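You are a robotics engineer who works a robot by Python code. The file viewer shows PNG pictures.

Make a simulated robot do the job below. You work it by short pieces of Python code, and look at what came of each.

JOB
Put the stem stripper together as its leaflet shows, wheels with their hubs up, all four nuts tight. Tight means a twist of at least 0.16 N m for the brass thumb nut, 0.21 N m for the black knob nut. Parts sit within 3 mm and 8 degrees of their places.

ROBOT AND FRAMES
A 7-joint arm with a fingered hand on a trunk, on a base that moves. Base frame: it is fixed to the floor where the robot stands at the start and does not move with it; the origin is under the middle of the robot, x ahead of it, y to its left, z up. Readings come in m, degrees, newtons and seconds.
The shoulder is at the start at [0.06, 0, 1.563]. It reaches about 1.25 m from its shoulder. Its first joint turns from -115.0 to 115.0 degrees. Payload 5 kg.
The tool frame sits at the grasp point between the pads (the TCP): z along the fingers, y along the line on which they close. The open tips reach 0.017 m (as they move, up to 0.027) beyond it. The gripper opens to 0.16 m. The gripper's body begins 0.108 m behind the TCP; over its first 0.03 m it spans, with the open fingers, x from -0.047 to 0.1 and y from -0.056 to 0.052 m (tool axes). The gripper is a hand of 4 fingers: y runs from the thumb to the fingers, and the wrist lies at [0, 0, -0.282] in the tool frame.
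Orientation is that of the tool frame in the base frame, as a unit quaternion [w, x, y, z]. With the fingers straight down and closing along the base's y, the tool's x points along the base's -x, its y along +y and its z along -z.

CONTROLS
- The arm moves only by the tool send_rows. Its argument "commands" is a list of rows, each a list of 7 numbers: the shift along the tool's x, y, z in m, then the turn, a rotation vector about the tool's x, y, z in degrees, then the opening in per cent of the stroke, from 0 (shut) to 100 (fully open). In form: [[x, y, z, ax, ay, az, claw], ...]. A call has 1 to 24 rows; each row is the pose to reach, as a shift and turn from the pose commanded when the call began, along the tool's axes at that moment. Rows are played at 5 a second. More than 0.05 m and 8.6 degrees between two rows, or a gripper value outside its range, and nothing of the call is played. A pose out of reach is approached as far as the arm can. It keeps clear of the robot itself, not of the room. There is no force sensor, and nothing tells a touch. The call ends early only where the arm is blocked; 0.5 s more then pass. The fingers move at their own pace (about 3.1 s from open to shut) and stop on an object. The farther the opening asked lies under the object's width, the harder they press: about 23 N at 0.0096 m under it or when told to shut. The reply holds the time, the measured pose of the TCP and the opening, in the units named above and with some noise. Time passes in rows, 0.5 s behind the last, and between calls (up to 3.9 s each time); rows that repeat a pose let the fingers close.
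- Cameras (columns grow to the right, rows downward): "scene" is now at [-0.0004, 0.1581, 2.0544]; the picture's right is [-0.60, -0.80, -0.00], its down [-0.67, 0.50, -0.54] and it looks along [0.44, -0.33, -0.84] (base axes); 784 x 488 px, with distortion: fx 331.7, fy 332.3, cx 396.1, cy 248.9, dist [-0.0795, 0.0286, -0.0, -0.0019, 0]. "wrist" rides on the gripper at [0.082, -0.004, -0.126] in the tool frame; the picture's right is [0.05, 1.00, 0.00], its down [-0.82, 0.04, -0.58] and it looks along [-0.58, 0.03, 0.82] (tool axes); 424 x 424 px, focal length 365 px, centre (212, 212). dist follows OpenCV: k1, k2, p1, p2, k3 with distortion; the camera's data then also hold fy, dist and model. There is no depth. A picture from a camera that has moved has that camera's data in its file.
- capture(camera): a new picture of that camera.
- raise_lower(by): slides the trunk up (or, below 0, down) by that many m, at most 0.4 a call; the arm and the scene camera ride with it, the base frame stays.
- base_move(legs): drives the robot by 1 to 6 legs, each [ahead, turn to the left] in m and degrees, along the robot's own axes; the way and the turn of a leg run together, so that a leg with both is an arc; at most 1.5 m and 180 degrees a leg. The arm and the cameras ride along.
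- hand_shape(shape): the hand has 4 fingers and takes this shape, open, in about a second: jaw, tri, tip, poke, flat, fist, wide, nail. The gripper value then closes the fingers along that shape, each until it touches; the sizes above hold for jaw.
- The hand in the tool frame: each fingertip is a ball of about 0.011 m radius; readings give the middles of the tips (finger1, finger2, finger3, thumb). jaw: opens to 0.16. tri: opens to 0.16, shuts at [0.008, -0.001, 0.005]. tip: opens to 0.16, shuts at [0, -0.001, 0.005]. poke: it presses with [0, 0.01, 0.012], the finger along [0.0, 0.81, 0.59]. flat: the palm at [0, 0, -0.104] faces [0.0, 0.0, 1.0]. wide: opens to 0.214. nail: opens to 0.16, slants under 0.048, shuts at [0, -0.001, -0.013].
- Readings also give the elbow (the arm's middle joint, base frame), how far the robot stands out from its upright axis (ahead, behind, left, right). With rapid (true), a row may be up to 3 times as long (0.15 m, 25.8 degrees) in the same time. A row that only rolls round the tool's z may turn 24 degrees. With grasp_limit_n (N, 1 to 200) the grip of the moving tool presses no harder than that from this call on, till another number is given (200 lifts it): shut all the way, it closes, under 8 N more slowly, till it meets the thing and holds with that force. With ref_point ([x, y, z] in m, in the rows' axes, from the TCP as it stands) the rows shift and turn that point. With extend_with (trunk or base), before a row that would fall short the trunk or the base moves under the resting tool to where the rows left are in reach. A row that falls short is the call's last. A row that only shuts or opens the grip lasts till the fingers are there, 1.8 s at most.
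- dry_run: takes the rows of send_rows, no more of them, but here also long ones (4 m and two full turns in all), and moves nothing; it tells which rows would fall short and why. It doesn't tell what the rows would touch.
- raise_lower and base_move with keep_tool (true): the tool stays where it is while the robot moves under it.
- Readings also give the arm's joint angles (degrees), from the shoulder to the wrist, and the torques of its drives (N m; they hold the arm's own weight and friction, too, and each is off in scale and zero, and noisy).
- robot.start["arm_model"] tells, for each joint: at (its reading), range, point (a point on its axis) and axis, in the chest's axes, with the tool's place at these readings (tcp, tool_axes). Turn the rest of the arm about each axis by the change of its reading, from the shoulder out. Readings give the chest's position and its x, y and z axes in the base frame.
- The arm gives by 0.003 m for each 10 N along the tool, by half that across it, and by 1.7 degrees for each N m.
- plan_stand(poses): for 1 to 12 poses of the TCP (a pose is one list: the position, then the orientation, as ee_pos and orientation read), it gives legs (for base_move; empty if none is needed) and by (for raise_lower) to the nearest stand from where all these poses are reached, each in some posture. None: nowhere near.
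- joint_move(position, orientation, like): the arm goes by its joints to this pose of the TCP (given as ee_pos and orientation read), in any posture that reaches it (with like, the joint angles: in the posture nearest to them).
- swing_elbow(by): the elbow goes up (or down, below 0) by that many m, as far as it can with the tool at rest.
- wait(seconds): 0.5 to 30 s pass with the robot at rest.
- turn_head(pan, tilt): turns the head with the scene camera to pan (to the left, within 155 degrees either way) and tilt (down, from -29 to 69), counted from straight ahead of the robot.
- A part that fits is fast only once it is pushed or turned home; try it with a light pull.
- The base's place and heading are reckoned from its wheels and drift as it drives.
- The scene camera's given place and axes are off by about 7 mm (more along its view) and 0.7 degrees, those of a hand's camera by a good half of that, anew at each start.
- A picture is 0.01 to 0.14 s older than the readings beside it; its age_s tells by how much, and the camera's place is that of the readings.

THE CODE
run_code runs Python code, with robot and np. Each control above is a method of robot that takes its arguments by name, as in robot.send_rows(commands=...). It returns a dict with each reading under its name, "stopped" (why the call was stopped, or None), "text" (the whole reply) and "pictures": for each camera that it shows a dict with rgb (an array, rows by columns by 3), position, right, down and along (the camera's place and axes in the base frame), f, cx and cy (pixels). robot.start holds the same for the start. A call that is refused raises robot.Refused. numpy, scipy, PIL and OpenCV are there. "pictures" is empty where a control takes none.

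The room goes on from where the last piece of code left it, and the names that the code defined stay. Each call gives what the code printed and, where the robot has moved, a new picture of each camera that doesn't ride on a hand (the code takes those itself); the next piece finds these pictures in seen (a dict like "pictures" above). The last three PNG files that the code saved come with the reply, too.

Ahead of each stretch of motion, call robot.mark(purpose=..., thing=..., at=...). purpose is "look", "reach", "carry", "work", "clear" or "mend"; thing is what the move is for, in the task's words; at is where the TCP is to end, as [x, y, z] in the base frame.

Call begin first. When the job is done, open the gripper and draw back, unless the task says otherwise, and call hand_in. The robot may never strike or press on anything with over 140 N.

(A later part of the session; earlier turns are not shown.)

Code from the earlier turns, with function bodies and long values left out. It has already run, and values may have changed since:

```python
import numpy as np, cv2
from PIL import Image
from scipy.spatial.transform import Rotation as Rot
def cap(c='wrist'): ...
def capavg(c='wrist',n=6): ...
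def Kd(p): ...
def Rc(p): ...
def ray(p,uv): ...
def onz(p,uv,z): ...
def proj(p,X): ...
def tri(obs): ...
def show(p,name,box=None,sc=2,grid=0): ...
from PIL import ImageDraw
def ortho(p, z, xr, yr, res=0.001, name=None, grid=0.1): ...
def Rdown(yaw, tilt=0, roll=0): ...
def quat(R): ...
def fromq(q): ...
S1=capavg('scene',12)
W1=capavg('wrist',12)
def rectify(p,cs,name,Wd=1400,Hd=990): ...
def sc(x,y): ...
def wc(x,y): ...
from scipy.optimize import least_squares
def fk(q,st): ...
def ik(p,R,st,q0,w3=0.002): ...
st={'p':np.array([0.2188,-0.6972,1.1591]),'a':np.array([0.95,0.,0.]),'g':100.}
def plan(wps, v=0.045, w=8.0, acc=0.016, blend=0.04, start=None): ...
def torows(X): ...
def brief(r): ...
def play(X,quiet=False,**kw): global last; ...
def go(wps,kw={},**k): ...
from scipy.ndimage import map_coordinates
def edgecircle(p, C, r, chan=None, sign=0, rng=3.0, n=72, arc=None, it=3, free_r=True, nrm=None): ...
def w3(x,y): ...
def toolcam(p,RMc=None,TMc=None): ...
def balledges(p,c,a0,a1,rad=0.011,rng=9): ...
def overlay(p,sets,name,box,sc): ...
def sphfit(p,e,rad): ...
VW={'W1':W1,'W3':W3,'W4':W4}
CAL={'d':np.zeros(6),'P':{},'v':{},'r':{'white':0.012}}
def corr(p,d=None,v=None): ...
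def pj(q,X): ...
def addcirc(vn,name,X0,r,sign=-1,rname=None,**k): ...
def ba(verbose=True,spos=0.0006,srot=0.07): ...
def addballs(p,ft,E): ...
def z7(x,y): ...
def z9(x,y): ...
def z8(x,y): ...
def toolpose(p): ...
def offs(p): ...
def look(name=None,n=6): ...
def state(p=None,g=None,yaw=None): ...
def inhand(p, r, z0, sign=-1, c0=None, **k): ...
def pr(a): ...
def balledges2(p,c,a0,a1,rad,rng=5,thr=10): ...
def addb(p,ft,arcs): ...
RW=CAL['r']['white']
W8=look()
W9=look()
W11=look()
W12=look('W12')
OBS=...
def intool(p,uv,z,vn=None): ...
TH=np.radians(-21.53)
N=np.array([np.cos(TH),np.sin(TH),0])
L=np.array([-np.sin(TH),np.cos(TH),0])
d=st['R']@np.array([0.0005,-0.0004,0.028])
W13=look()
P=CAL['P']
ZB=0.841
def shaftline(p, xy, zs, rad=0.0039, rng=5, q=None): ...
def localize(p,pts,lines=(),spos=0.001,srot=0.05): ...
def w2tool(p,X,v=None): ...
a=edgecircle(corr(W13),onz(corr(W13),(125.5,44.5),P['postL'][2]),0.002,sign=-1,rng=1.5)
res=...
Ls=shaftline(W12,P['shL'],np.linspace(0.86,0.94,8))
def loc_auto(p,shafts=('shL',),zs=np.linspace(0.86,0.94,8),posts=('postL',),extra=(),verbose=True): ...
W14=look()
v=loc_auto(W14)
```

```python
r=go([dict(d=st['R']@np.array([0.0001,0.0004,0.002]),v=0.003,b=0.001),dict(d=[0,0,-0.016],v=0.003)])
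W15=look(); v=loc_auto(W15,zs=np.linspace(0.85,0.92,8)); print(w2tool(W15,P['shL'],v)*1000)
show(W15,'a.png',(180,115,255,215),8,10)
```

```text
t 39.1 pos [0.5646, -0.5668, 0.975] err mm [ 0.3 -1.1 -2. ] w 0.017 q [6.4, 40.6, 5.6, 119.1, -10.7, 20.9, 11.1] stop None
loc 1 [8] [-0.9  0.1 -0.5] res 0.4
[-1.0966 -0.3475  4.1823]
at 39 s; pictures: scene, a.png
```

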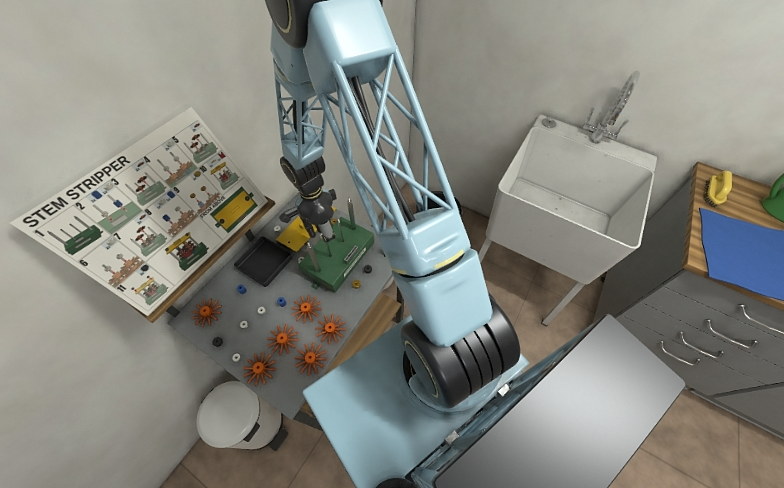

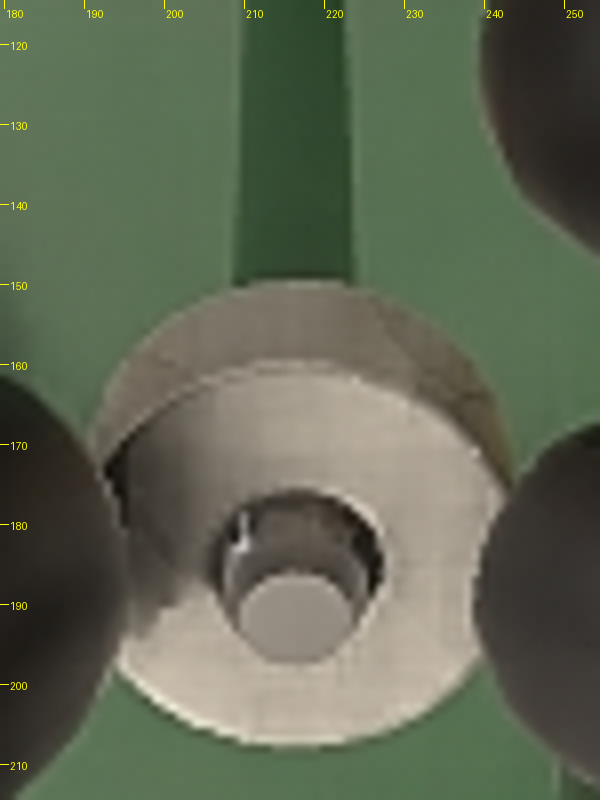

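```python
def sc1(x,y): return np.array([160+x/5-.5,180+y/5-.5])
P=CAL['P']
W1c=corr(W1,v=CAL['v']['W1'])
known=[(P['knob1'],sc1(1040,442)),(P['brass1'],sc1(982,518)),(P['white1'],sc1(948,629)),(P['wheelA'],sc1(728,635)),(P['white2'],sc1(585,242)),(P['covR'],sc1(817,131)),(P['postL'],sc1(743,312)),(P['postR'],sc1(947,96)),(P['shL'],sc1(822,270)),(P['shR'],sc1(892,192)),
 (onz(W1c,wc(1069,1131),0.801),sc1(224,654)),(onz(W1c,wc(1084,971),0.791),sc1(507,652)),(onz(W1c,wc(1146,1007),0.791),sc1(420,722))]
def scorr(p,v):
    q=dict(p); R=Rc(p)@Rot.from_rotvec(v[3:]).as_matrix(); q.update(position=p['position']+Rc(p)@v[:3],right=R[:,0],down=R[:,1],along=R[:,2]); return q
so=least_squares(lambda v:np.concatenate([(proj(scorr(S1,v),X)[0]-uv)/0.4 for X,uv in known]+[v[:3]/0.01,v[3:]/0.012]),np.zeros(6),x_scale=1e-3)
SV=so.x; print(SV,np.abs(so.fun[:-6]).max()*.4); S1c=scorr(S1,SV)
ZT=0.781
M={}
for n,uv,z in [('blue1',(605,604),.806),('blue2',(402,540),.806),('white3',(507,652),.791),('white4',(420,722),.791),('white5',(382,888),.791),('white6',(708,399),.791),('white2',(585,242),.791),
  ('wheelA',(728,635),.801),('wheelB',(850,737),.801),('wheelC',(610,790),.801),('wheelD',(751,887),.801),('wheelE',(491,937),.801),('wheelF',(224,654),.801),('knob2',(285,806),.799),('brass2',(873,208),.795),
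  ('tray1',(372,422),.80),('tray2',(514,283),.80),('tray3',(663,378),.80),('tray4',(528,530),.80),('cov1',(580,297),.799),('cov2',(784,91),.799),('cov3',(882,147),.799),('cov4',(686,361),.799),('baseBL',(694,424),.841),('baseFL',(868,530),.841),('baseFR',(1068,270),.841)]:
    M[n]=onz(S1c,sc1(*uv),z); print(n,M[n],'n,l %.3f %.3f'%(M[n]@N,M[n]@L))
print('row',P['shL']@N,P['shL']@L,P['shR']@L)
print(tri([(S1c,sc1(605,604)),(W1c,wc(1061,929))]))
```

```text
[-0.0092  0.0021 -0.0072 -0.      0.0089 -0.0085] 1.1017019025288164
blue1 [ 0.6916 -0.3886  0.806 ] n,l 0.786 -0.108
blue2 [ 0.8462 -0.4081  0.806 ] n,l 0.937 -0.069
white3 [ 0.7508 -0.3492  0.791 ] n,l 0.827 -0.049
white4 [ 0.7889 -0.2924  0.791 ] n,l 0.841 0.018
white5 [ 0.7691 -0.1866  0.791 ] n,l 0.784 0.109
white6 [ 0.6808 -0.5616  0.791 ] n,l 0.839 -0.273
white2 [ 0.821  -0.6804  0.791 ] n,l 1.013 -0.332
wheelA [ 0.6055 -0.3841  0.801 ] n,l 0.704 -0.135
wheelB [ 0.507 -0.331  0.801] n,l 0.593 -0.122
wheelC [ 0.6465 -0.2699  0.801 ] n,l 0.700 -0.014
wheelD [ 0.5408 -0.2279  0.801 ] n,l 0.587 -0.014
wheelE [ 0.6866 -0.1698  0.801 ] n,l 0.701 0.094
wheelF [ 0.9329 -0.3091  0.801 ] n,l 0.981 0.055
knob2 [ 0.8475 -0.2217  0.799 ] n,l 0.870 0.105
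brass2 [ 0.6081 -0.7486  0.795 ] n,l 0.840 -0.473
tray1 [ 0.9107 -0.4949  0.8   ] n,l 1.029 -0.126
tray2 [ 0.8555 -0.6285  0.8   ] n,l 1.026 -0.271
tray3 [ 0.7151 -0.5679  0.8   ] n,l 0.874 -0.266
tray4 [ 0.7662 -0.4337  0.8   ] n,l 0.872 -0.122
cov1 [ 0.8016 -0.6257  0.799 ] n,l 0.975 -0.288
cov2 [ 0.7112 -0.8496  0.799 ] n,l 0.973 -0.529
cov3 [ 0.6162 -0.8062  0.799 ] n,l 0.869 -0.524
cov4 [ 0.7038 -0.5855  0.799 ] n,l 0.870 -0.286
baseBL [ 0.6629 -0.5138  0.841 ] n,l 0.805 -0.235
baseFL [ 0.5237 -0.457   0.841 ] n,l 0.655 -0.233
baseFR [ 0.4374 -0.6854  0.841 ] n,l 0.658 -0.477
row 0.7328393019055144 -0.32027284853569893 -0.3923137281753455
(array([ 0.6918, -0.3888,  0.8059]), [0.0001926013899485416, 0.00019260138994871205])
at 39 s; pictures: none, as the robot has not moved
```

```python
r=go([dict(p=np.r_[st['p'][:2],0.886],v=0.025)],acc=0.01)
Wa=look(); show(Wa,'a.png',None,2,20)
robot.mark(purpose='clear',thing='white spacer',at=[float(st['p'][0]),float(st['p'][1]),1.04])
r=play(np.array([state(g=36)]))
Wb=look(); show(Wb,'b.png',None,2,20)
```

```text
t 40.6 pos [0.5655, -0.5663, 0.8861] err mm [ 1.2 -0.6  0.1] w 0.0149 q [4.4, 50.6, 3.1, 116.6, -11.3, 13.4, 11.9] stop None
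t 41.7 pos [0.5654, -0.566, 0.8862] err mm [ 1.1 -0.3  0.2] w 0.0338 q [4.3, 50.5, 3.1, 116.6, -11.3, 13.3, 11.9] stop None
at 42 s; pictures: scene, a.png, b.png
```

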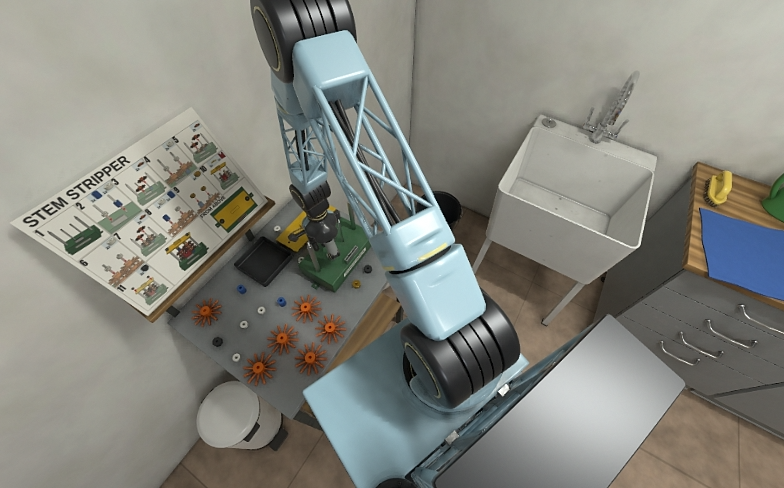

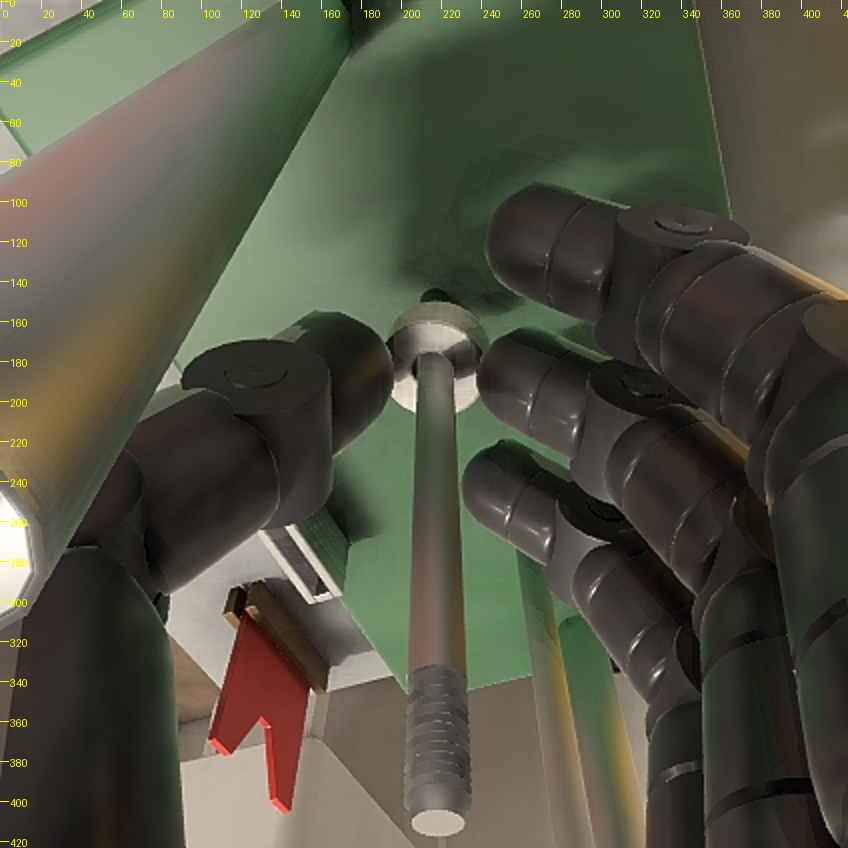

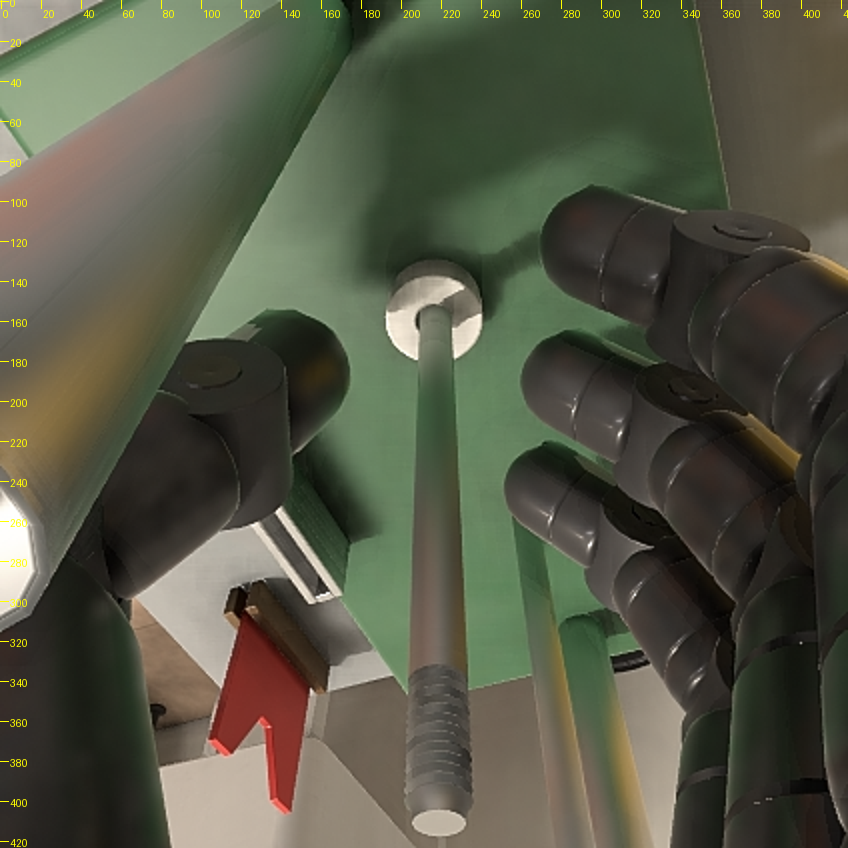

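```python
a=edgecircle(corr(Wb),onz(corr(Wb),(216.5,158),0.851),RW,sign=-1,rng=3,arc=[(-150,150)]); pr(a); q=corr(Wb); print('top by size',q['position']+(a['C']-q['position'])*RW/a['r'])
def NL(n,l,z=0): return N*n+L*l+[0,0,z]
robot.mark(purpose='reach',thing='blue spacer',at=[0.692,-0.389,0.804])
b1=M['blue1']
r=go([dict(p=np.r_[st['p'][:2],1.05],b=0.02,v=0.04),dict(p=np.r_[b1[:2]-L[:2]*0.03,1.05],b=0.06,g=38),dict(p=np.r_[b1[:2],0.86],b=0.02),dict(p=np.r_[b1[:2],0.85],v=0.015)])
W16=look('W16'); show(W16,'w.png',None,2,20)
a=edgecircle(corr(W16),b1,0.012,sign=0,chan=[1,0,-1],rng=5,arc=[(100,260)]); pr(a)
```

```text
{'C': array([ 564.37, -566.19,  851.  ]), 'r': np.float64(11.89), 'uv': array([216.3943, 160.0408]), 'res': 0.0467647294842468, 'n': 52}
top by size [ 0.564  -0.5666  0.8499]
t 45.2 pos [0.6929, -0.3892, 0.8474] err mm [ 1.3 -0.6 -2.6] w 0.0354 q [-19.1, 54.9, 1.9, 114.3, -8.8, 10.9, 32.3] stop None
{'C': array([ 691.96, -388.79,  806.  ]), 'r': np.float64(11.89), 'uv': array([216.7595, 151.0956]), 'res': 0.003625091524050647, 'n': 32}
at 45 s; pictures: scene, w.png
```

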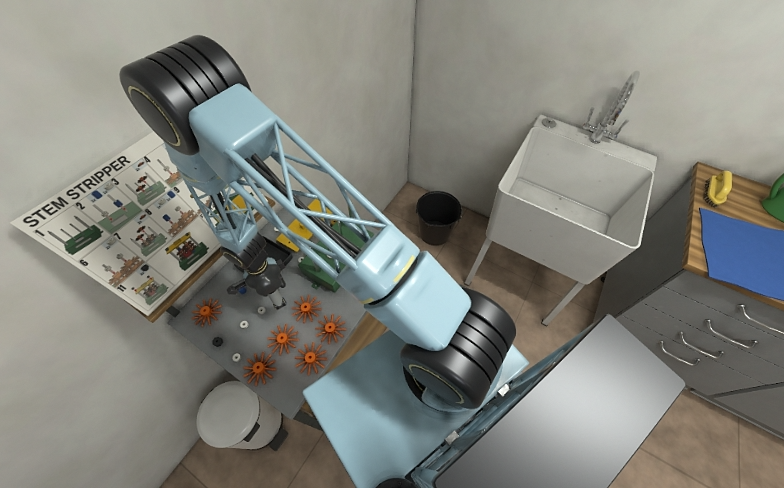

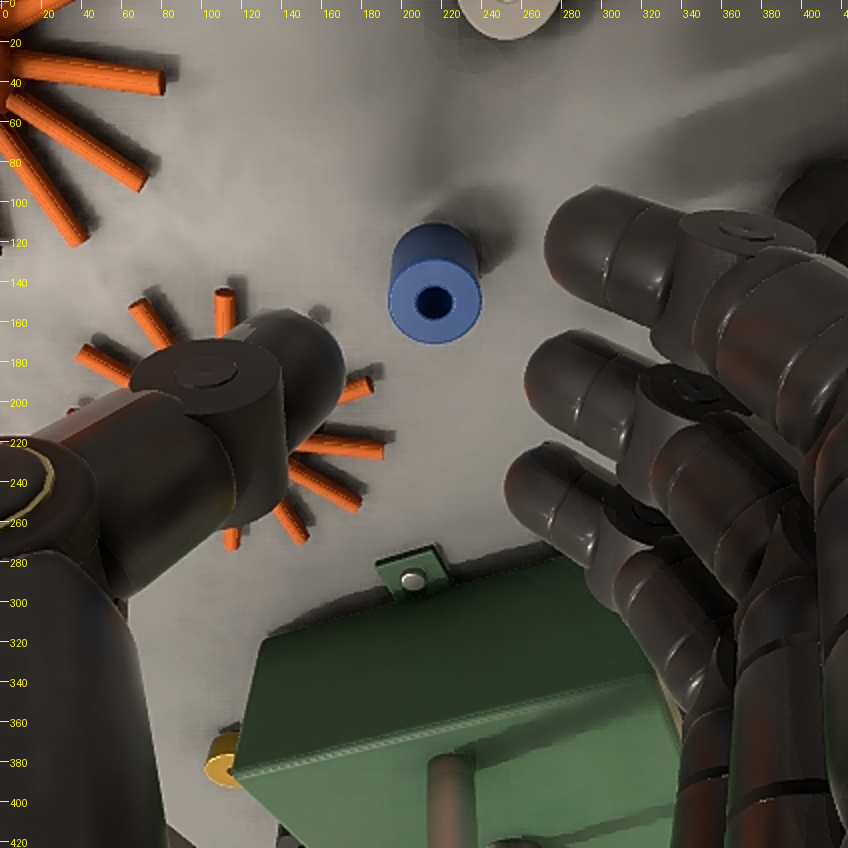

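```python
def measure(p,X0,r,**k):
    a=edgecircle(corr(p),X0,r,**k); q=corr(p); a['Cr']=q['position']+(a['C']-q['position'])*r/a['r']; return a
a=measure(W16,b1,0.012,sign=0,rng=3); pr(a)
b=measure(W16,b1,0.0046,sign=1,rng=3); pr(b)
def aim(p,X,T):
    # command position that brings world point X (as seen in picture p) to tool point T
    q=corr(p); t=w2tool(p,X); return st['p']+st['R']@(t-np.array(T))
tg=aim(W16,(a['C']+b['C'])/2,[0,-0.0005,-0.002]); print(tg,offs(W16))
X=plan([dict(p=tg+[0,0,0.02],b=0.008),dict(p=tg,v=0.012)],v=0.02,acc=0.01)
r=play(np.vstack([X,[state(tg,14)]]),grasp_limit_n=8); print(r['fingertips'])
W17=look(); show(W17,'a.png',(130,110,300,270),6,20); pr(inhand(W17,0.0046,-0.002,sign=1,rng=5))
```

```text
{'C': array([ 691.87, -389.04,  806.  ]), 'r': np.float64(11.71), 'uv': array([216.9594, 151.5332]), 'res': 0.09787156662909545, 'n': 71, 'Cr': array([ 690.5 , -390.52,  801.87])}
{'C': array([ 691.94, -388.81,  806.  ]), 'r': np.float64(4.58), 'uv': array([216.7541, 151.1373]), 'res': 0.10189594293471108, 'n': 72, 'Cr': array([ 691.76, -389.  ,  805.44])}
[ 0.6914 -0.3896  0.8054] (array([ 0.0009,  0.0004, -0.0014]), array([-0.1492,  0.0801, -0.0162]))
t 47.9 pos [0.6909, -0.3896, 0.8038] err mm [-0.5 -0.  -1.6] w 0.0184 q [-19.5, 60.0, 1.3, 112.0, -8.7, 8.2, 32.2] stop None
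[[0.03, 0.0162, 0.0043], [-0.0001, 0.0213, 0.0076], [-0.0296, 0.0166, 0.0048], [-0.0002, -0.0202, 0.0031]]
{'Cz': array([-0.27,  2.04, -2.  ]), 'Cr': array([-1.32,  2.14, -0.39]), 'r': np.float64(4.54), 'res': 0.0876498855760634, 'n': 71, 'uv': array([222.4701, 198.6886])}
at 48 s; pictures: scene, a.png
```

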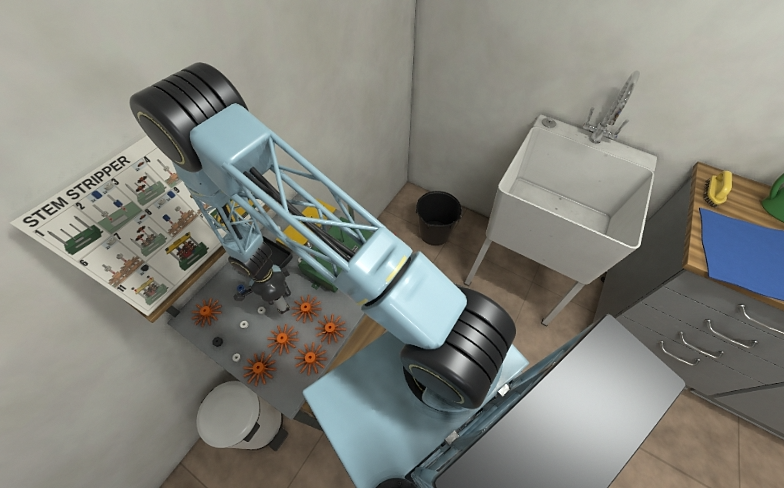

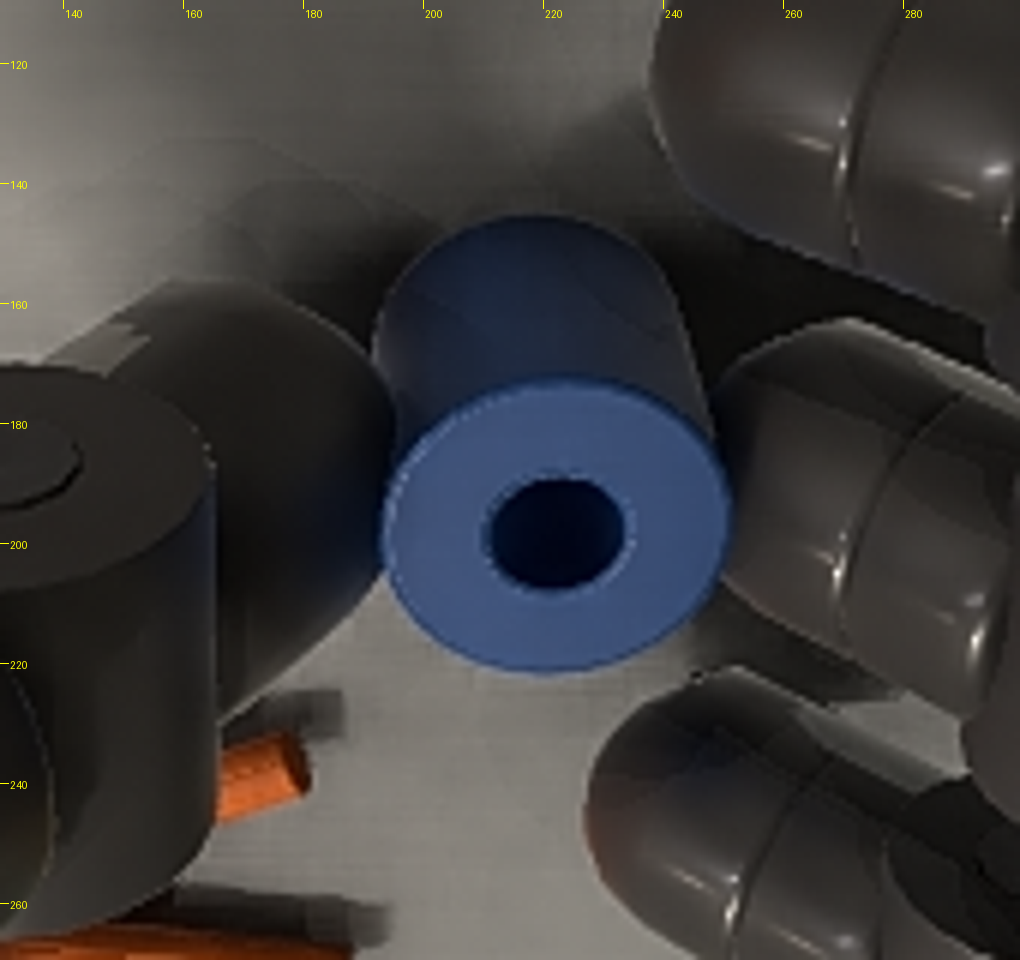

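```python
def axes_from(ab):
    a=np.array([np.sin(ab[0]),np.sin(ab[1]),0.]); a[2]=np.sqrt(1-a@a)
    e1=np.array([1.,0,0])-a*a[0]; e1/=np.linalg.norm(e1); return a,e1,np.cross(a,e1)
def pjm(q,X):
    Y=(X-q['position'])@Rc(q); return np.c_[q['cx']+q['f']*Y[:,0]/Y[:,2],q['cy']+q['f']*Y[:,1]/Y[:,2]]
def fitpart(p,circles,x0,zprior=None,zs=0.001,rngs=(5,3,2,1.5),name=None,box=(150,110,290,260),sc=7,tiltsd=10):
    # circles: (radius, depth below the top, arcs in degrees from tool +x); x0: top centre (tool) and two lean angles
    q=corr(toolcam(p)); im=p['rgb'].astype(np.float32); x=np.array(x0,float)
    co=[__import__('scipy').ndimage.spline_filter(im[...,k]) for k in range(3)]
    val=lambda Q:np.stack([map_coordinates(c,[Q[...,1],Q[...,0]],prefilter=False,mode='nearest') for c in co],-1)
    R_=np.concatenate([[c[0]]*len(np.arange(a,b,5)) for c in circles for a,b in c[2]]); H_=np.concatenate([[c[1]]*len(np.arange(a,b,5)) for c in circles for a,b in c[2]])
    T_=np.radians(np.concatenate([np.arange(a,b,5) for c in circles for a,b in c[2]]))
    def model(x,dt=0):
        a,e1,e2=axes_from(x[3:]); return pjm(q,x[:3]+H_[:,None]*a+R_[:,None]*(np.cos(T_+dt)[:,None]*e1+np.sin(T_+dt)[:,None]*e2))
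    for rng in rngs:
        m=model(x); t=model(x,0.01)-m; t/=np.linalg.norm(t,axis=1)[:,None]; nn=np.c_[t[:,1],-t[:,0]]
        s=np.arange(-rng,rng+.01,0.1); Q=m[:,None]+nn[:,None]*s[None,:,None]
        g=np.linalg.norm(val(Q+.6*nn[:,None])-val(Q-.6*nn[:,None]),axis=-1); k=g.argmax(1); ok=(k>0)&(k<len(s)-1)&(g.max(1)>7)
        e=Q[np.arange(len(k)),k]
        def f(x): return np.r_[(((model(x)-e)*nn).sum(1)/0.35)[ok],[(x[2]-zprior)/zs*2] if zprior is not None else [],x[3:]/np.radians(tiltsd)]
        so=least_squares(f,x,loss='cauchy',x_scale=[1e-3]*3+[.02]*2); x=so.x
    a,_,_=axes_from(x[3:]); H=max(c[1] for c in circles)
    print('top',(x[:3]*1000).round(2),'lean',np.degrees(x[3:]).round(1),'bottom',((x[:3]+a*H)*1000).round(2),'med',(np.median(np.abs(so.fun))*.35).round(2),ok.sum(),'/',len(ok))
    if name: overlay(p,[(model(x),(0,255,0))],name,box,sc)
    return x,a
BLUE=[(0.012,0,[(0,360)]),(0.0046,0,[(0,360)]),(0.012,0.025,[(-65,66)])]
xb,ab=fitpart(W17,BLUE,[-0.0005,0.002,-0.0015,0,-0.08],zprior=-0.0015,name='a.png')
WHITE=[(0.012,0,[(-50,51),(135,226)]),(0.0046,0,[(0,360)]),(0.012,0.010,[(-60,61)]),(0.0046,0.010,[(135,226)])]
for w in (W8,W9,W11,W12,W14): fitpart(w,WHITE,[-0.001,0,0.009,0,0],rngs=(3,2,1.5),name='b.png')
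```

```text
top [-1.    2.05 -0.97] lean [ 0.7 -3.5] bottom [-0.72  0.51 23.99] med 0.2 170 / 171
top [-0.87 -0.07  8.43] lean [-0.3  0.5] bottom [-0.93  0.02 18.43] med 0.12 155 / 156
top [-0.48 -0.41  7.4 ] lean [ 0.1 -0.9] bottom [-0.47 -0.57 17.4 ] med 0.12 156 / 156
top [-0.67 -0.01  8.61] lean [ 0.2 -1.4] bottom [-0.64 -0.25 18.61] med 0.19 155 / 156
top [-0.91 -0.65  9.42] lean [-1.5  1.3] bottom [-1.18 -0.42 19.41] med 0.22 152 / 156
top [-0.95 -0.59  9.45] lean [-1.2  0.9] bottom [-1.15 -0.43 19.45] med 0.2 154 / 156
at 48 s; pictures: a.png, b.png
```

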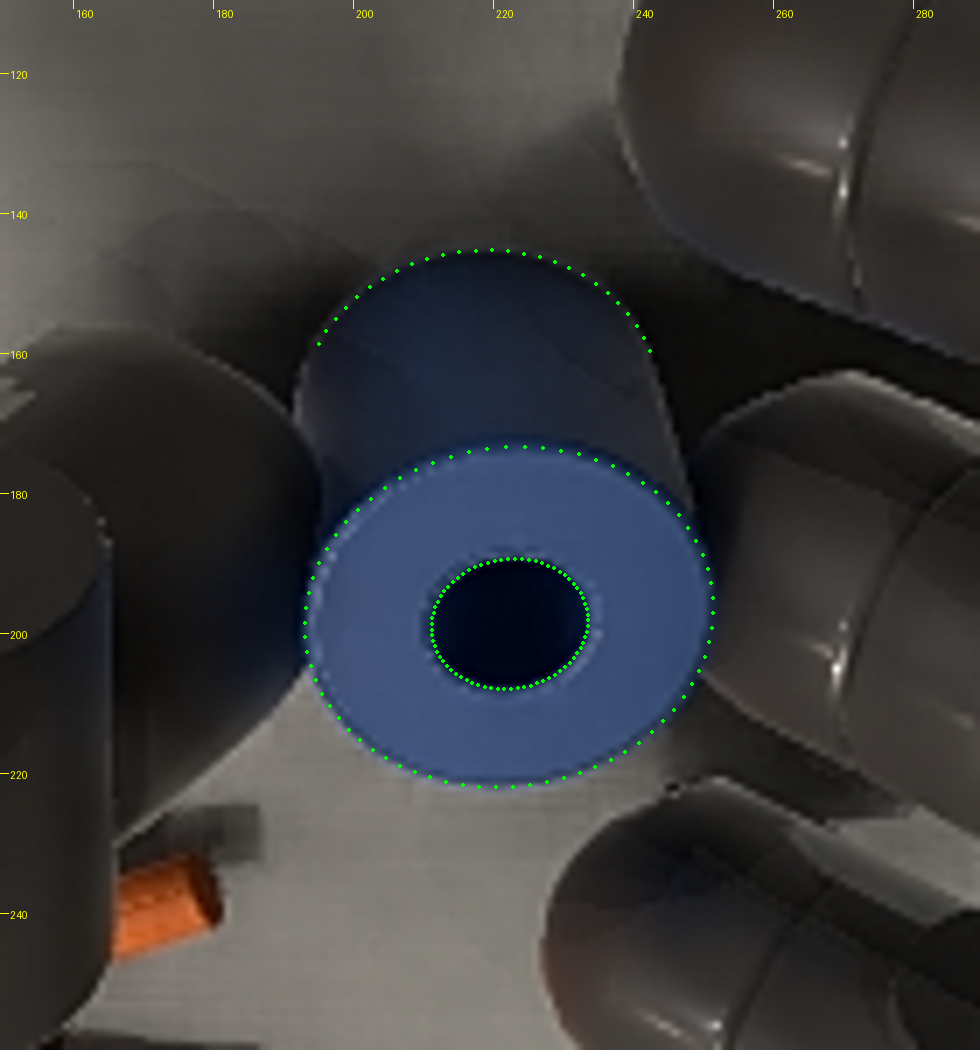

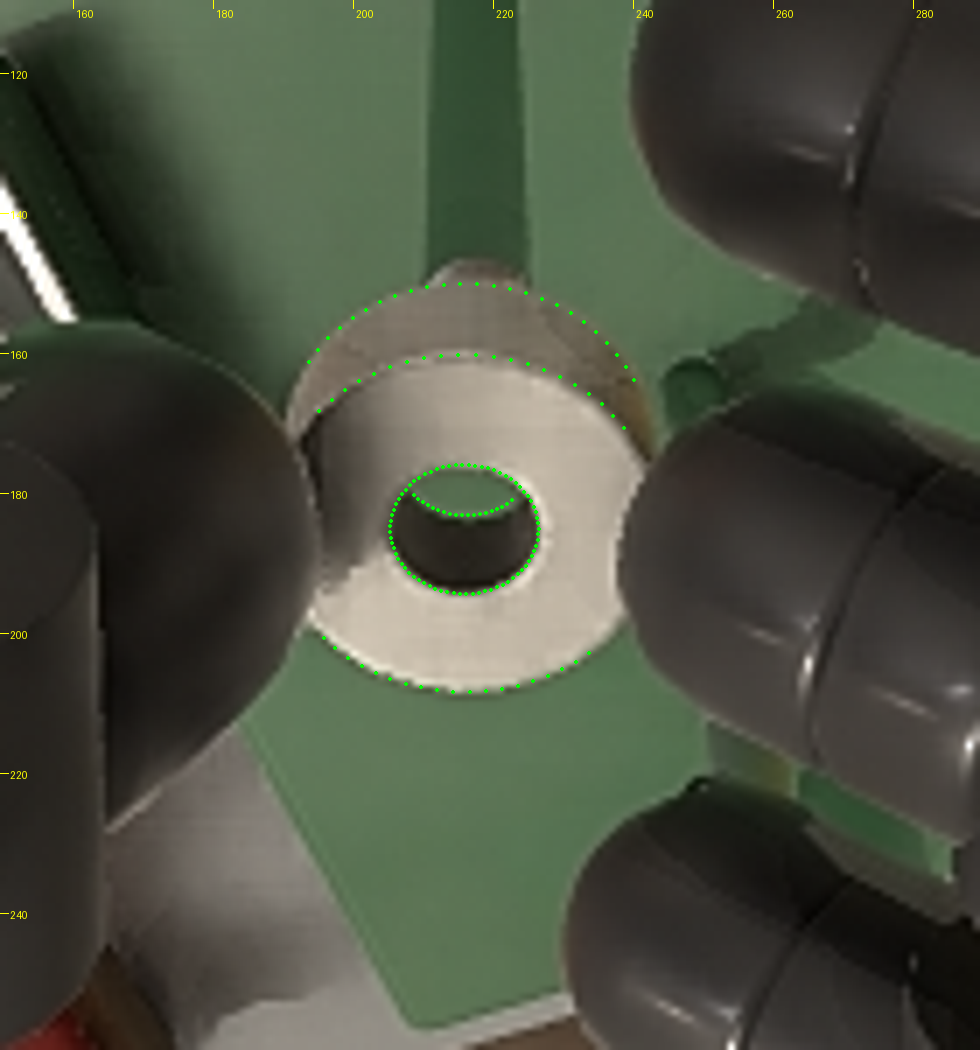

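```python
def tcp_for(X,T,a): return np.array(X)-Rdown(*a)@np.array(T)
def carry_to(sh,x,H,yaw,hover=0.036,zt=None,pre=(),out=None,lean=True,zs=None):
    a,_,_=axes_from(x[3:]); B=x[:3]+a*H; A=[yaw,np.degrees(x[3])*lean,-np.degrees(x[4])*lean]
    t=tcp_for(np.array(sh)+[0,0,hover],B,A); zt=zt or max(1.0077+0.03+H+x[2],t[2]+0.02)
    p0=st['p'].copy(); u=t-p0; u[2]=0; u/=np.linalg.norm(u)
    wps=list(pre) or [dict(d=[0,0,0.015],v=0.008,b=0.005)]
    wps+=[dict(p=np.r_[(p0+u*0.01)[:2] if out is None else out[:2],zt],b=0.08),dict(p=np.r_[t[:2],zt],yaw=A[0],tilt=A[1],roll=A[2],b=0.018),dict(p=t,v=0.012)]
    return go(wps,v=0.04,acc=0.013)
robot.mark(purpose='carry',thing='blue spacer',at=[0.538,-0.634,0.88])
r=carry_to(P['shR'],xb,0.025,-111.5)
W18=look('W18'); print(offs(W18))
xb,ab=fitpart(W18,BLUE,xb,zprior=xb[2],name='a.png')
overlay(W18,[(proj(corr(W18),[P['shL'],P['shR'],P['postR']]),(255,0,0))],'w.png',(0,0,424,424),3)
```

```text
t 52.2 pos [0.5347, -0.6334, 1.0314] err mm [-1.6 -1.1 -0.3] w 0.0177 q [20.1, 36.3, 13.4, 117.8, -16.9, 24.2, -15.9] stop None
(array([-0.0019, -0.0006,  0.0002]), array([ 0.0031,  0.1942, -0.3794]))
top [-0.9   1.89 -0.85] lean [ 0.4 -4.1] bottom [-0.71  0.12 24.09] med 0.19 170 / 171
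at 52 s; pictures: scene, a.png, w.png
```

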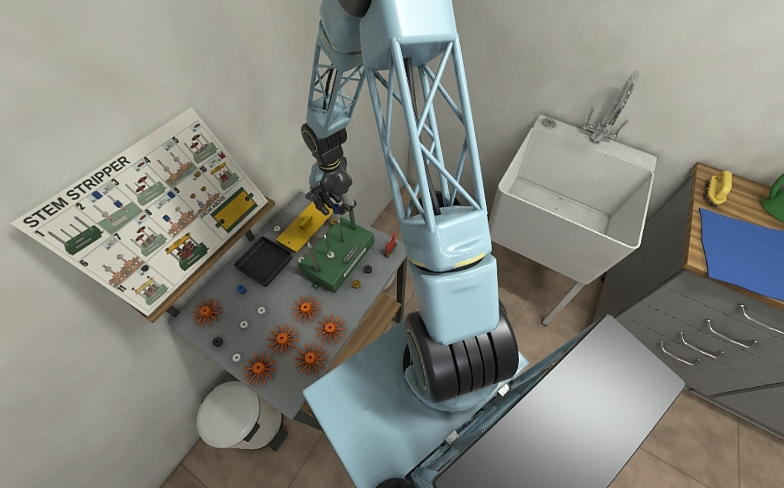

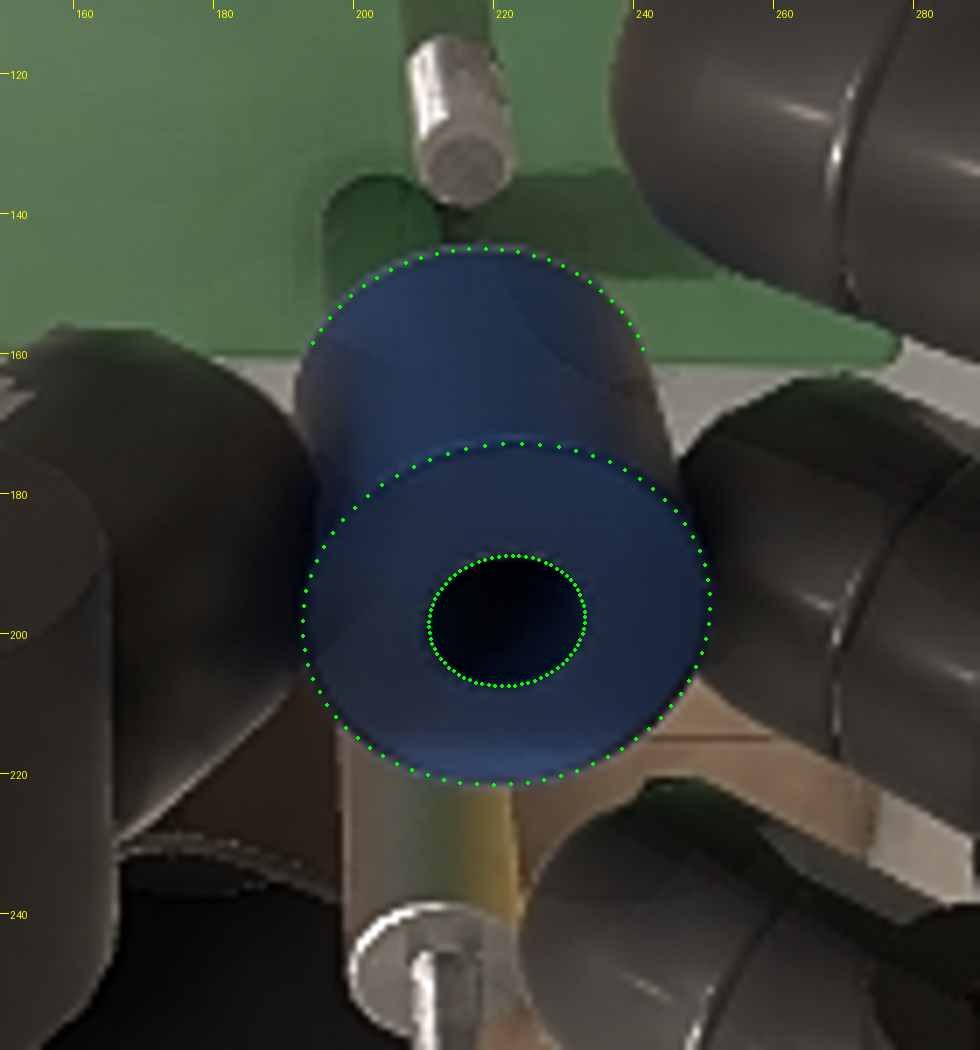

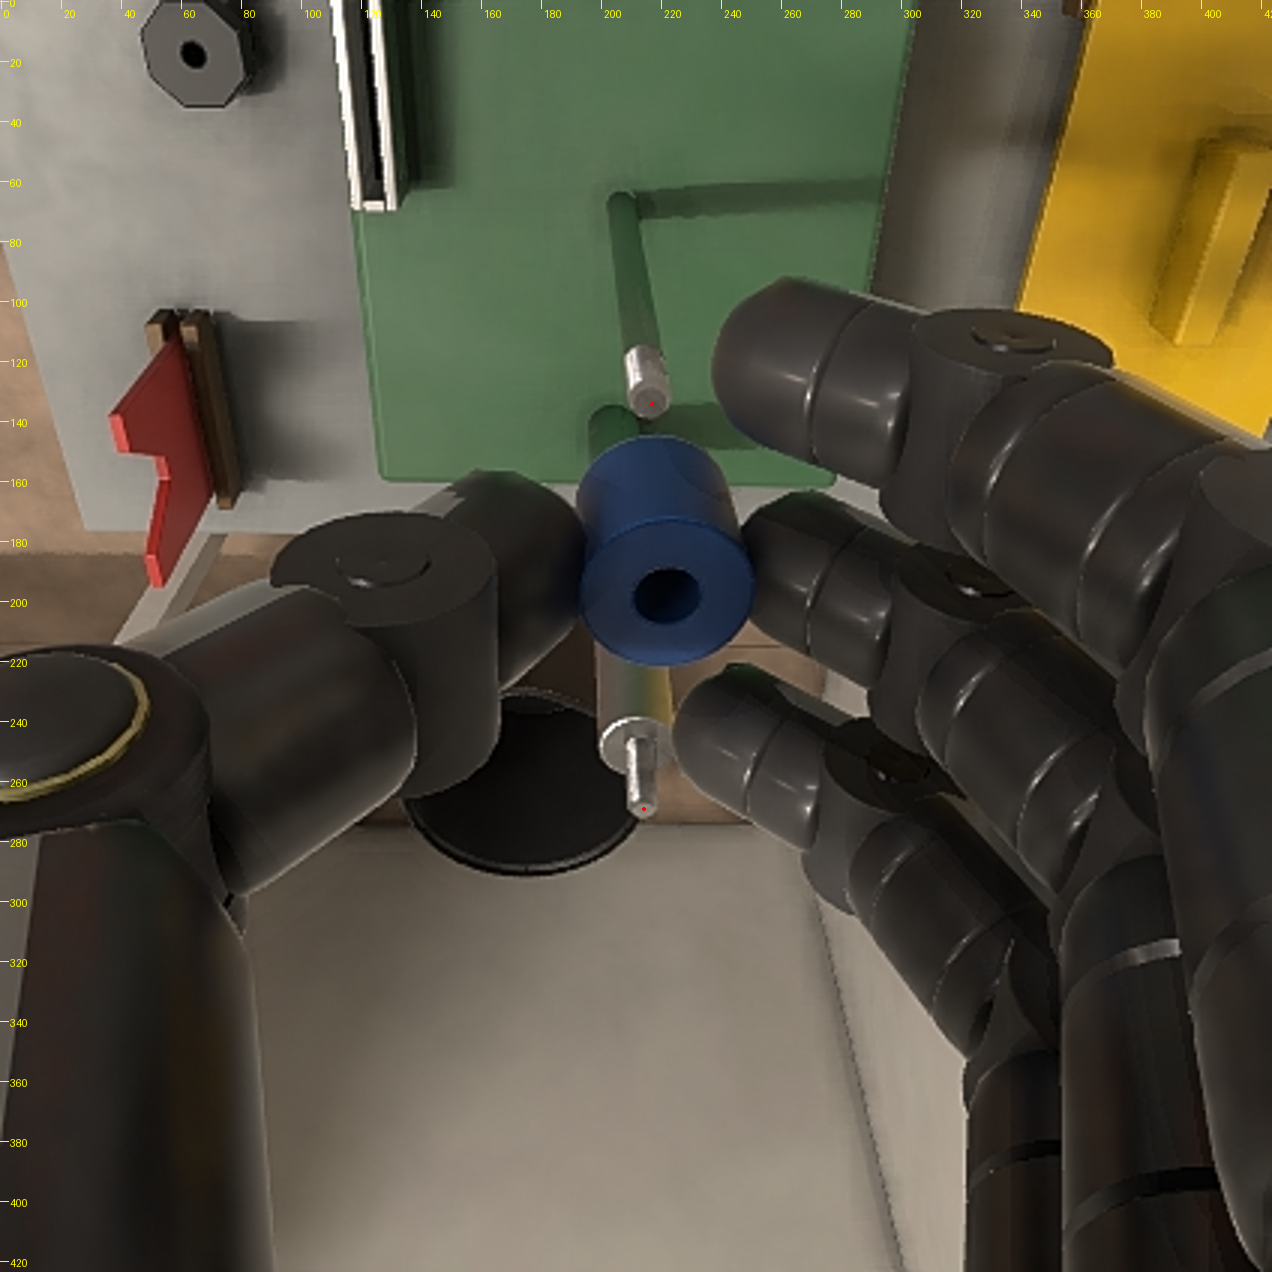

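```python
def crops(p,uvs,name,h=14,sc=14):
    I=Image.new('RGB',(len(uvs)*2*h*sc,2*h*sc))
    for i,uv in enumerate(uvs):
        x,y=int(round(uv[0])),int(round(uv[1])); box=(x-h,y-h,x+h,y+h)
        J=Image.fromarray(p['rgb']).crop(box).resize((2*h*sc,2*h*sc),Image.BICUBIC); d=ImageDraw.Draw(J)
        X=(uv[0]-box[0]+.5)*sc;Y=(uv[1]-box[1]+.5)*sc; d.line([(X-5,Y),(X+5,Y)],fill=(255,0,0)); d.line([(X,Y-5),(X,Y+5)],fill=(255,0,0))
        d.text((2,2),'%.1f %.1f @ %d %d'%(uv[0],uv[1],X+i*2*h*sc,Y),fill=(255,255,0)); I.paste(J,(i*2*h*sc,0))
    I.save(name)
crops(W18,proj(corr(W18),[P['shR'],P['postR'],P['knob1']]),'a.png')
```

```text
at 52 s; pictures: a.png
```

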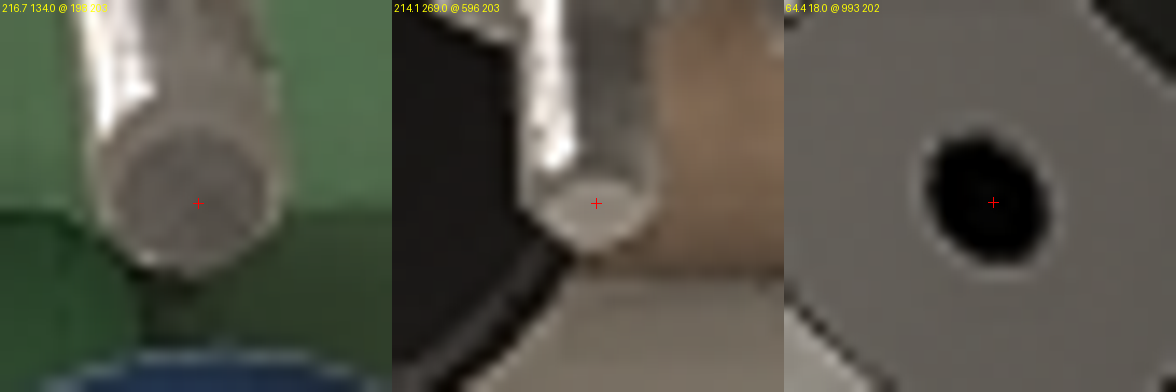

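```python
OBS+=[('W18','shR',np.array([216.0,133.85]),0.2),('W18','postR',np.array([213.8,269.8]),0.25),('W18','knob1',np.array([64.05,17.7]),0.2)]
ba(spos=0.0007,verbose=False); P=CAL['P']; print({k:P[k] for k in('shL','shR','postL','postR')},CAL['d'])
FR={'postL':0.0032,'postR':0.0032,'shL':0.0045,'shR':0.0045,'knob1':0.006,'brass1':0.007}
def track(p,n,rng=6):
    q=corr(p); X=P[n]; u=pj(q,X)
    if not(4<u[0]<420 and 4<u[1]<420): return None
    d=X-q['position']; best=None
    for vn,nn,uv,s in OBS:
        if nn!=n or vn in('W1','W3'): continue
        qr=corr(VW[vn],v=CAL['v'].get(vn)); dr=X-qr['position']; ang=np.degrees(np.arccos(d@dr/np.linalg.norm(d)/np.linalg.norm(dr)))
        if best is None or ang<best[0]: best=(ang,qr,uv)
    if best is None or best[0]>25: return None
    ang,qr,uv=best; g=np.linspace(-1,1,15); G=np.array([(a,b,0) for a in g for b in g if a*a+b*b<=1])*FR[n]
    ur=pjm(qr,X+G)+(uv-pj(qr,X)); uq=pjm(q,X+G)
    T=map_coordinates(qr['rgb'].astype(np.float32).mean(2),[ur[:,1],ur[:,0]],order=1); T=(T-T.mean())/(T.std()+1e-6); im=p['rgb'].astype(np.float32).mean(2)
    def sc_(S):
        U=uq[None]+S[:,None]; V=map_coordinates(im,[U[...,1],U[...,0]],order=1,mode='nearest'); V=V-V.mean(1,keepdims=True); return (V*T).mean(1)/(V.std(1)+2)
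    g=np.arange(-rng,rng+.1,0.5); S=np.array([(a,b) for a in g for b in g]); s0=S[sc_(S).argmax()]
    g=np.arange(-.5,.51,0.1); S=s0+np.array([(a,b) for a in g for b in g]); c=sc_(S)
    return u+S[c.argmax()],float(c.max()),ang
def loc2(p,sh,zs,feats=('postL','postR','shL','shR','knob1','brass1'),extra=(),name=None):
    pts=list(extra); info=[]; lines=[]
    for n in feats:
        t=track(p,n)
        if t and t[1]>0.75: pts.append((P[n],t[0],0.3)); info.append((n,round(t[1],2)))
    for n in ([sh] if isinstance(sh,str) else sh):
        if len(zs)==0: break
        Ls=shaftline(p,P[n],zs); m=np.median([l[5] for l in Ls]); Ls=[l for l in Ls if abs(l[5]-m)<0.8 and l[3]>12]
        if len(Ls)>=3: lines.append((P[n],Ls))
    v,res=localize(p,pts,lines,spos=0.0007)
    print('loc',info,[len(l[1]) for l in lines],(v[:3]*1000).round(1),'res',np.abs(res).round(1).max() if len(res) else None)
    if name: overlay(p,[(proj(corr(p,v=v),[P[n] for n in feats]),(255,0,0))],name,(0,0,424,424),2)
    return v
def gap(p,v,X,B):
    # world vector from the held point B (tool) to the world point X
    q=corr(p,v=v); tc=corr(toolcam(p)); Rw=Rc(q)@Rc(tc).T
    g=np.array(X)-(q['position']+Rw@(np.array(B)-tc['position'])); print('gap mm',(g*1000).round(2)); return g
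v=loc2(W18,'shR',np.linspace(0.86,0.94,8))
Bb=xb[:3]+ab*0.025; g=gap(W18,v,P['shR'],Bb)
r=go([dict(d=g+[0,0,0.0035],v=0.012)],acc=0.008)
W19=look(); v=loc2(W19,'shR',np.linspace(0.86,0.93,8),name='w.png'); g=gap(W19,v,P['shR'],Bb)
```

```text
{'shL': array([ 0.5641, -0.5669,  0.9719]), 'shR': array([ 0.5376, -0.6336,  0.972 ]), 'postL': array([ 0.5886, -0.5047,  1.0079]), 'postR': array([ 0.513 , -0.6961,  1.0078])} [-0.0019  0.0018 -0.0014  0.0006 -0.0037 -0.003 ]
loc [('postR', 0.94), ('shR', 0.92), ('knob1', 0.95)] [8] [ 0.1 -0.2 -0.5] res 0.7
gap mm [  2.09   0.94 -35.41]
t 53.4 pos [0.5383, -0.632, 0.9985] err mm [-0.1 -0.7 -1.3] w 0.0177 q [18.3, 39.6, 11.6, 117.5, -17.9, 21.1, -14.7] stop None
loc [('knob1', 0.95)] [8] [ 0.4 -0.1 -0.6] res 0.8
gap mm [-1.21 -0.92 -3.07]
at 53 s; pictures: scene, w.png
```

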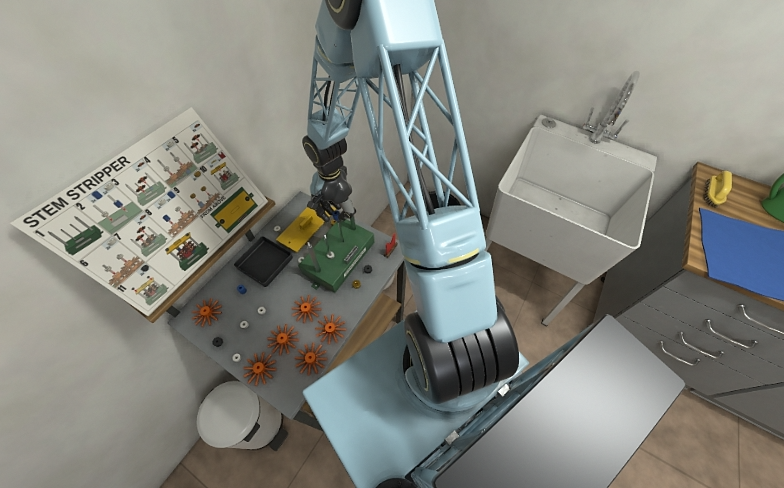

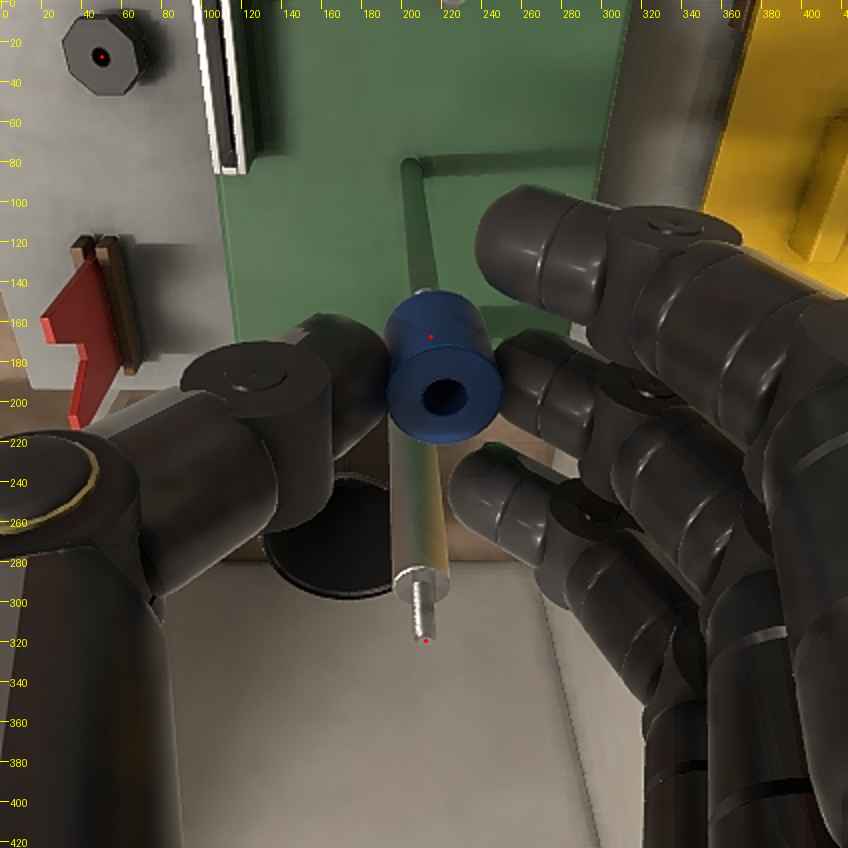

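```python
r=go([dict(d=[g[0]*.8,g[1]*.8,-0.001],v=0.002,b=0.0005),dict(d=[0,0,-0.013],v=0.003)])
W20=look(); v=loc2(W20,'shR',np.linspace(0.85,0.92,8)); xb2,ab2=fitpart(W20,BLUE,xb,zprior=xb[2],name='a.png'); g=gap(W20,v,P['shR'],xb2[:3]+ab2*0.025)
```

```text
t 54.9 pos [0.5368, -0.6325, 0.9853] err mm [-0.6 -0.4 -0.5] w 0.0177 q [17.8, 41.0, 10.9, 117.3, -18.2, 19.9, -14.5] stop None
loc [('knob1', 0.94)] [8] [-1.   1.5 -0.9] res 1.5
top [-0.26  1.79 -1.3 ] lean [-3.3 -4. ] bottom [-1.69  0.04 23.59] med 0.16 167 / 171
gap mm [-0.34  0.82 10.24]
at 55 s; pictures: scene, a.png
```

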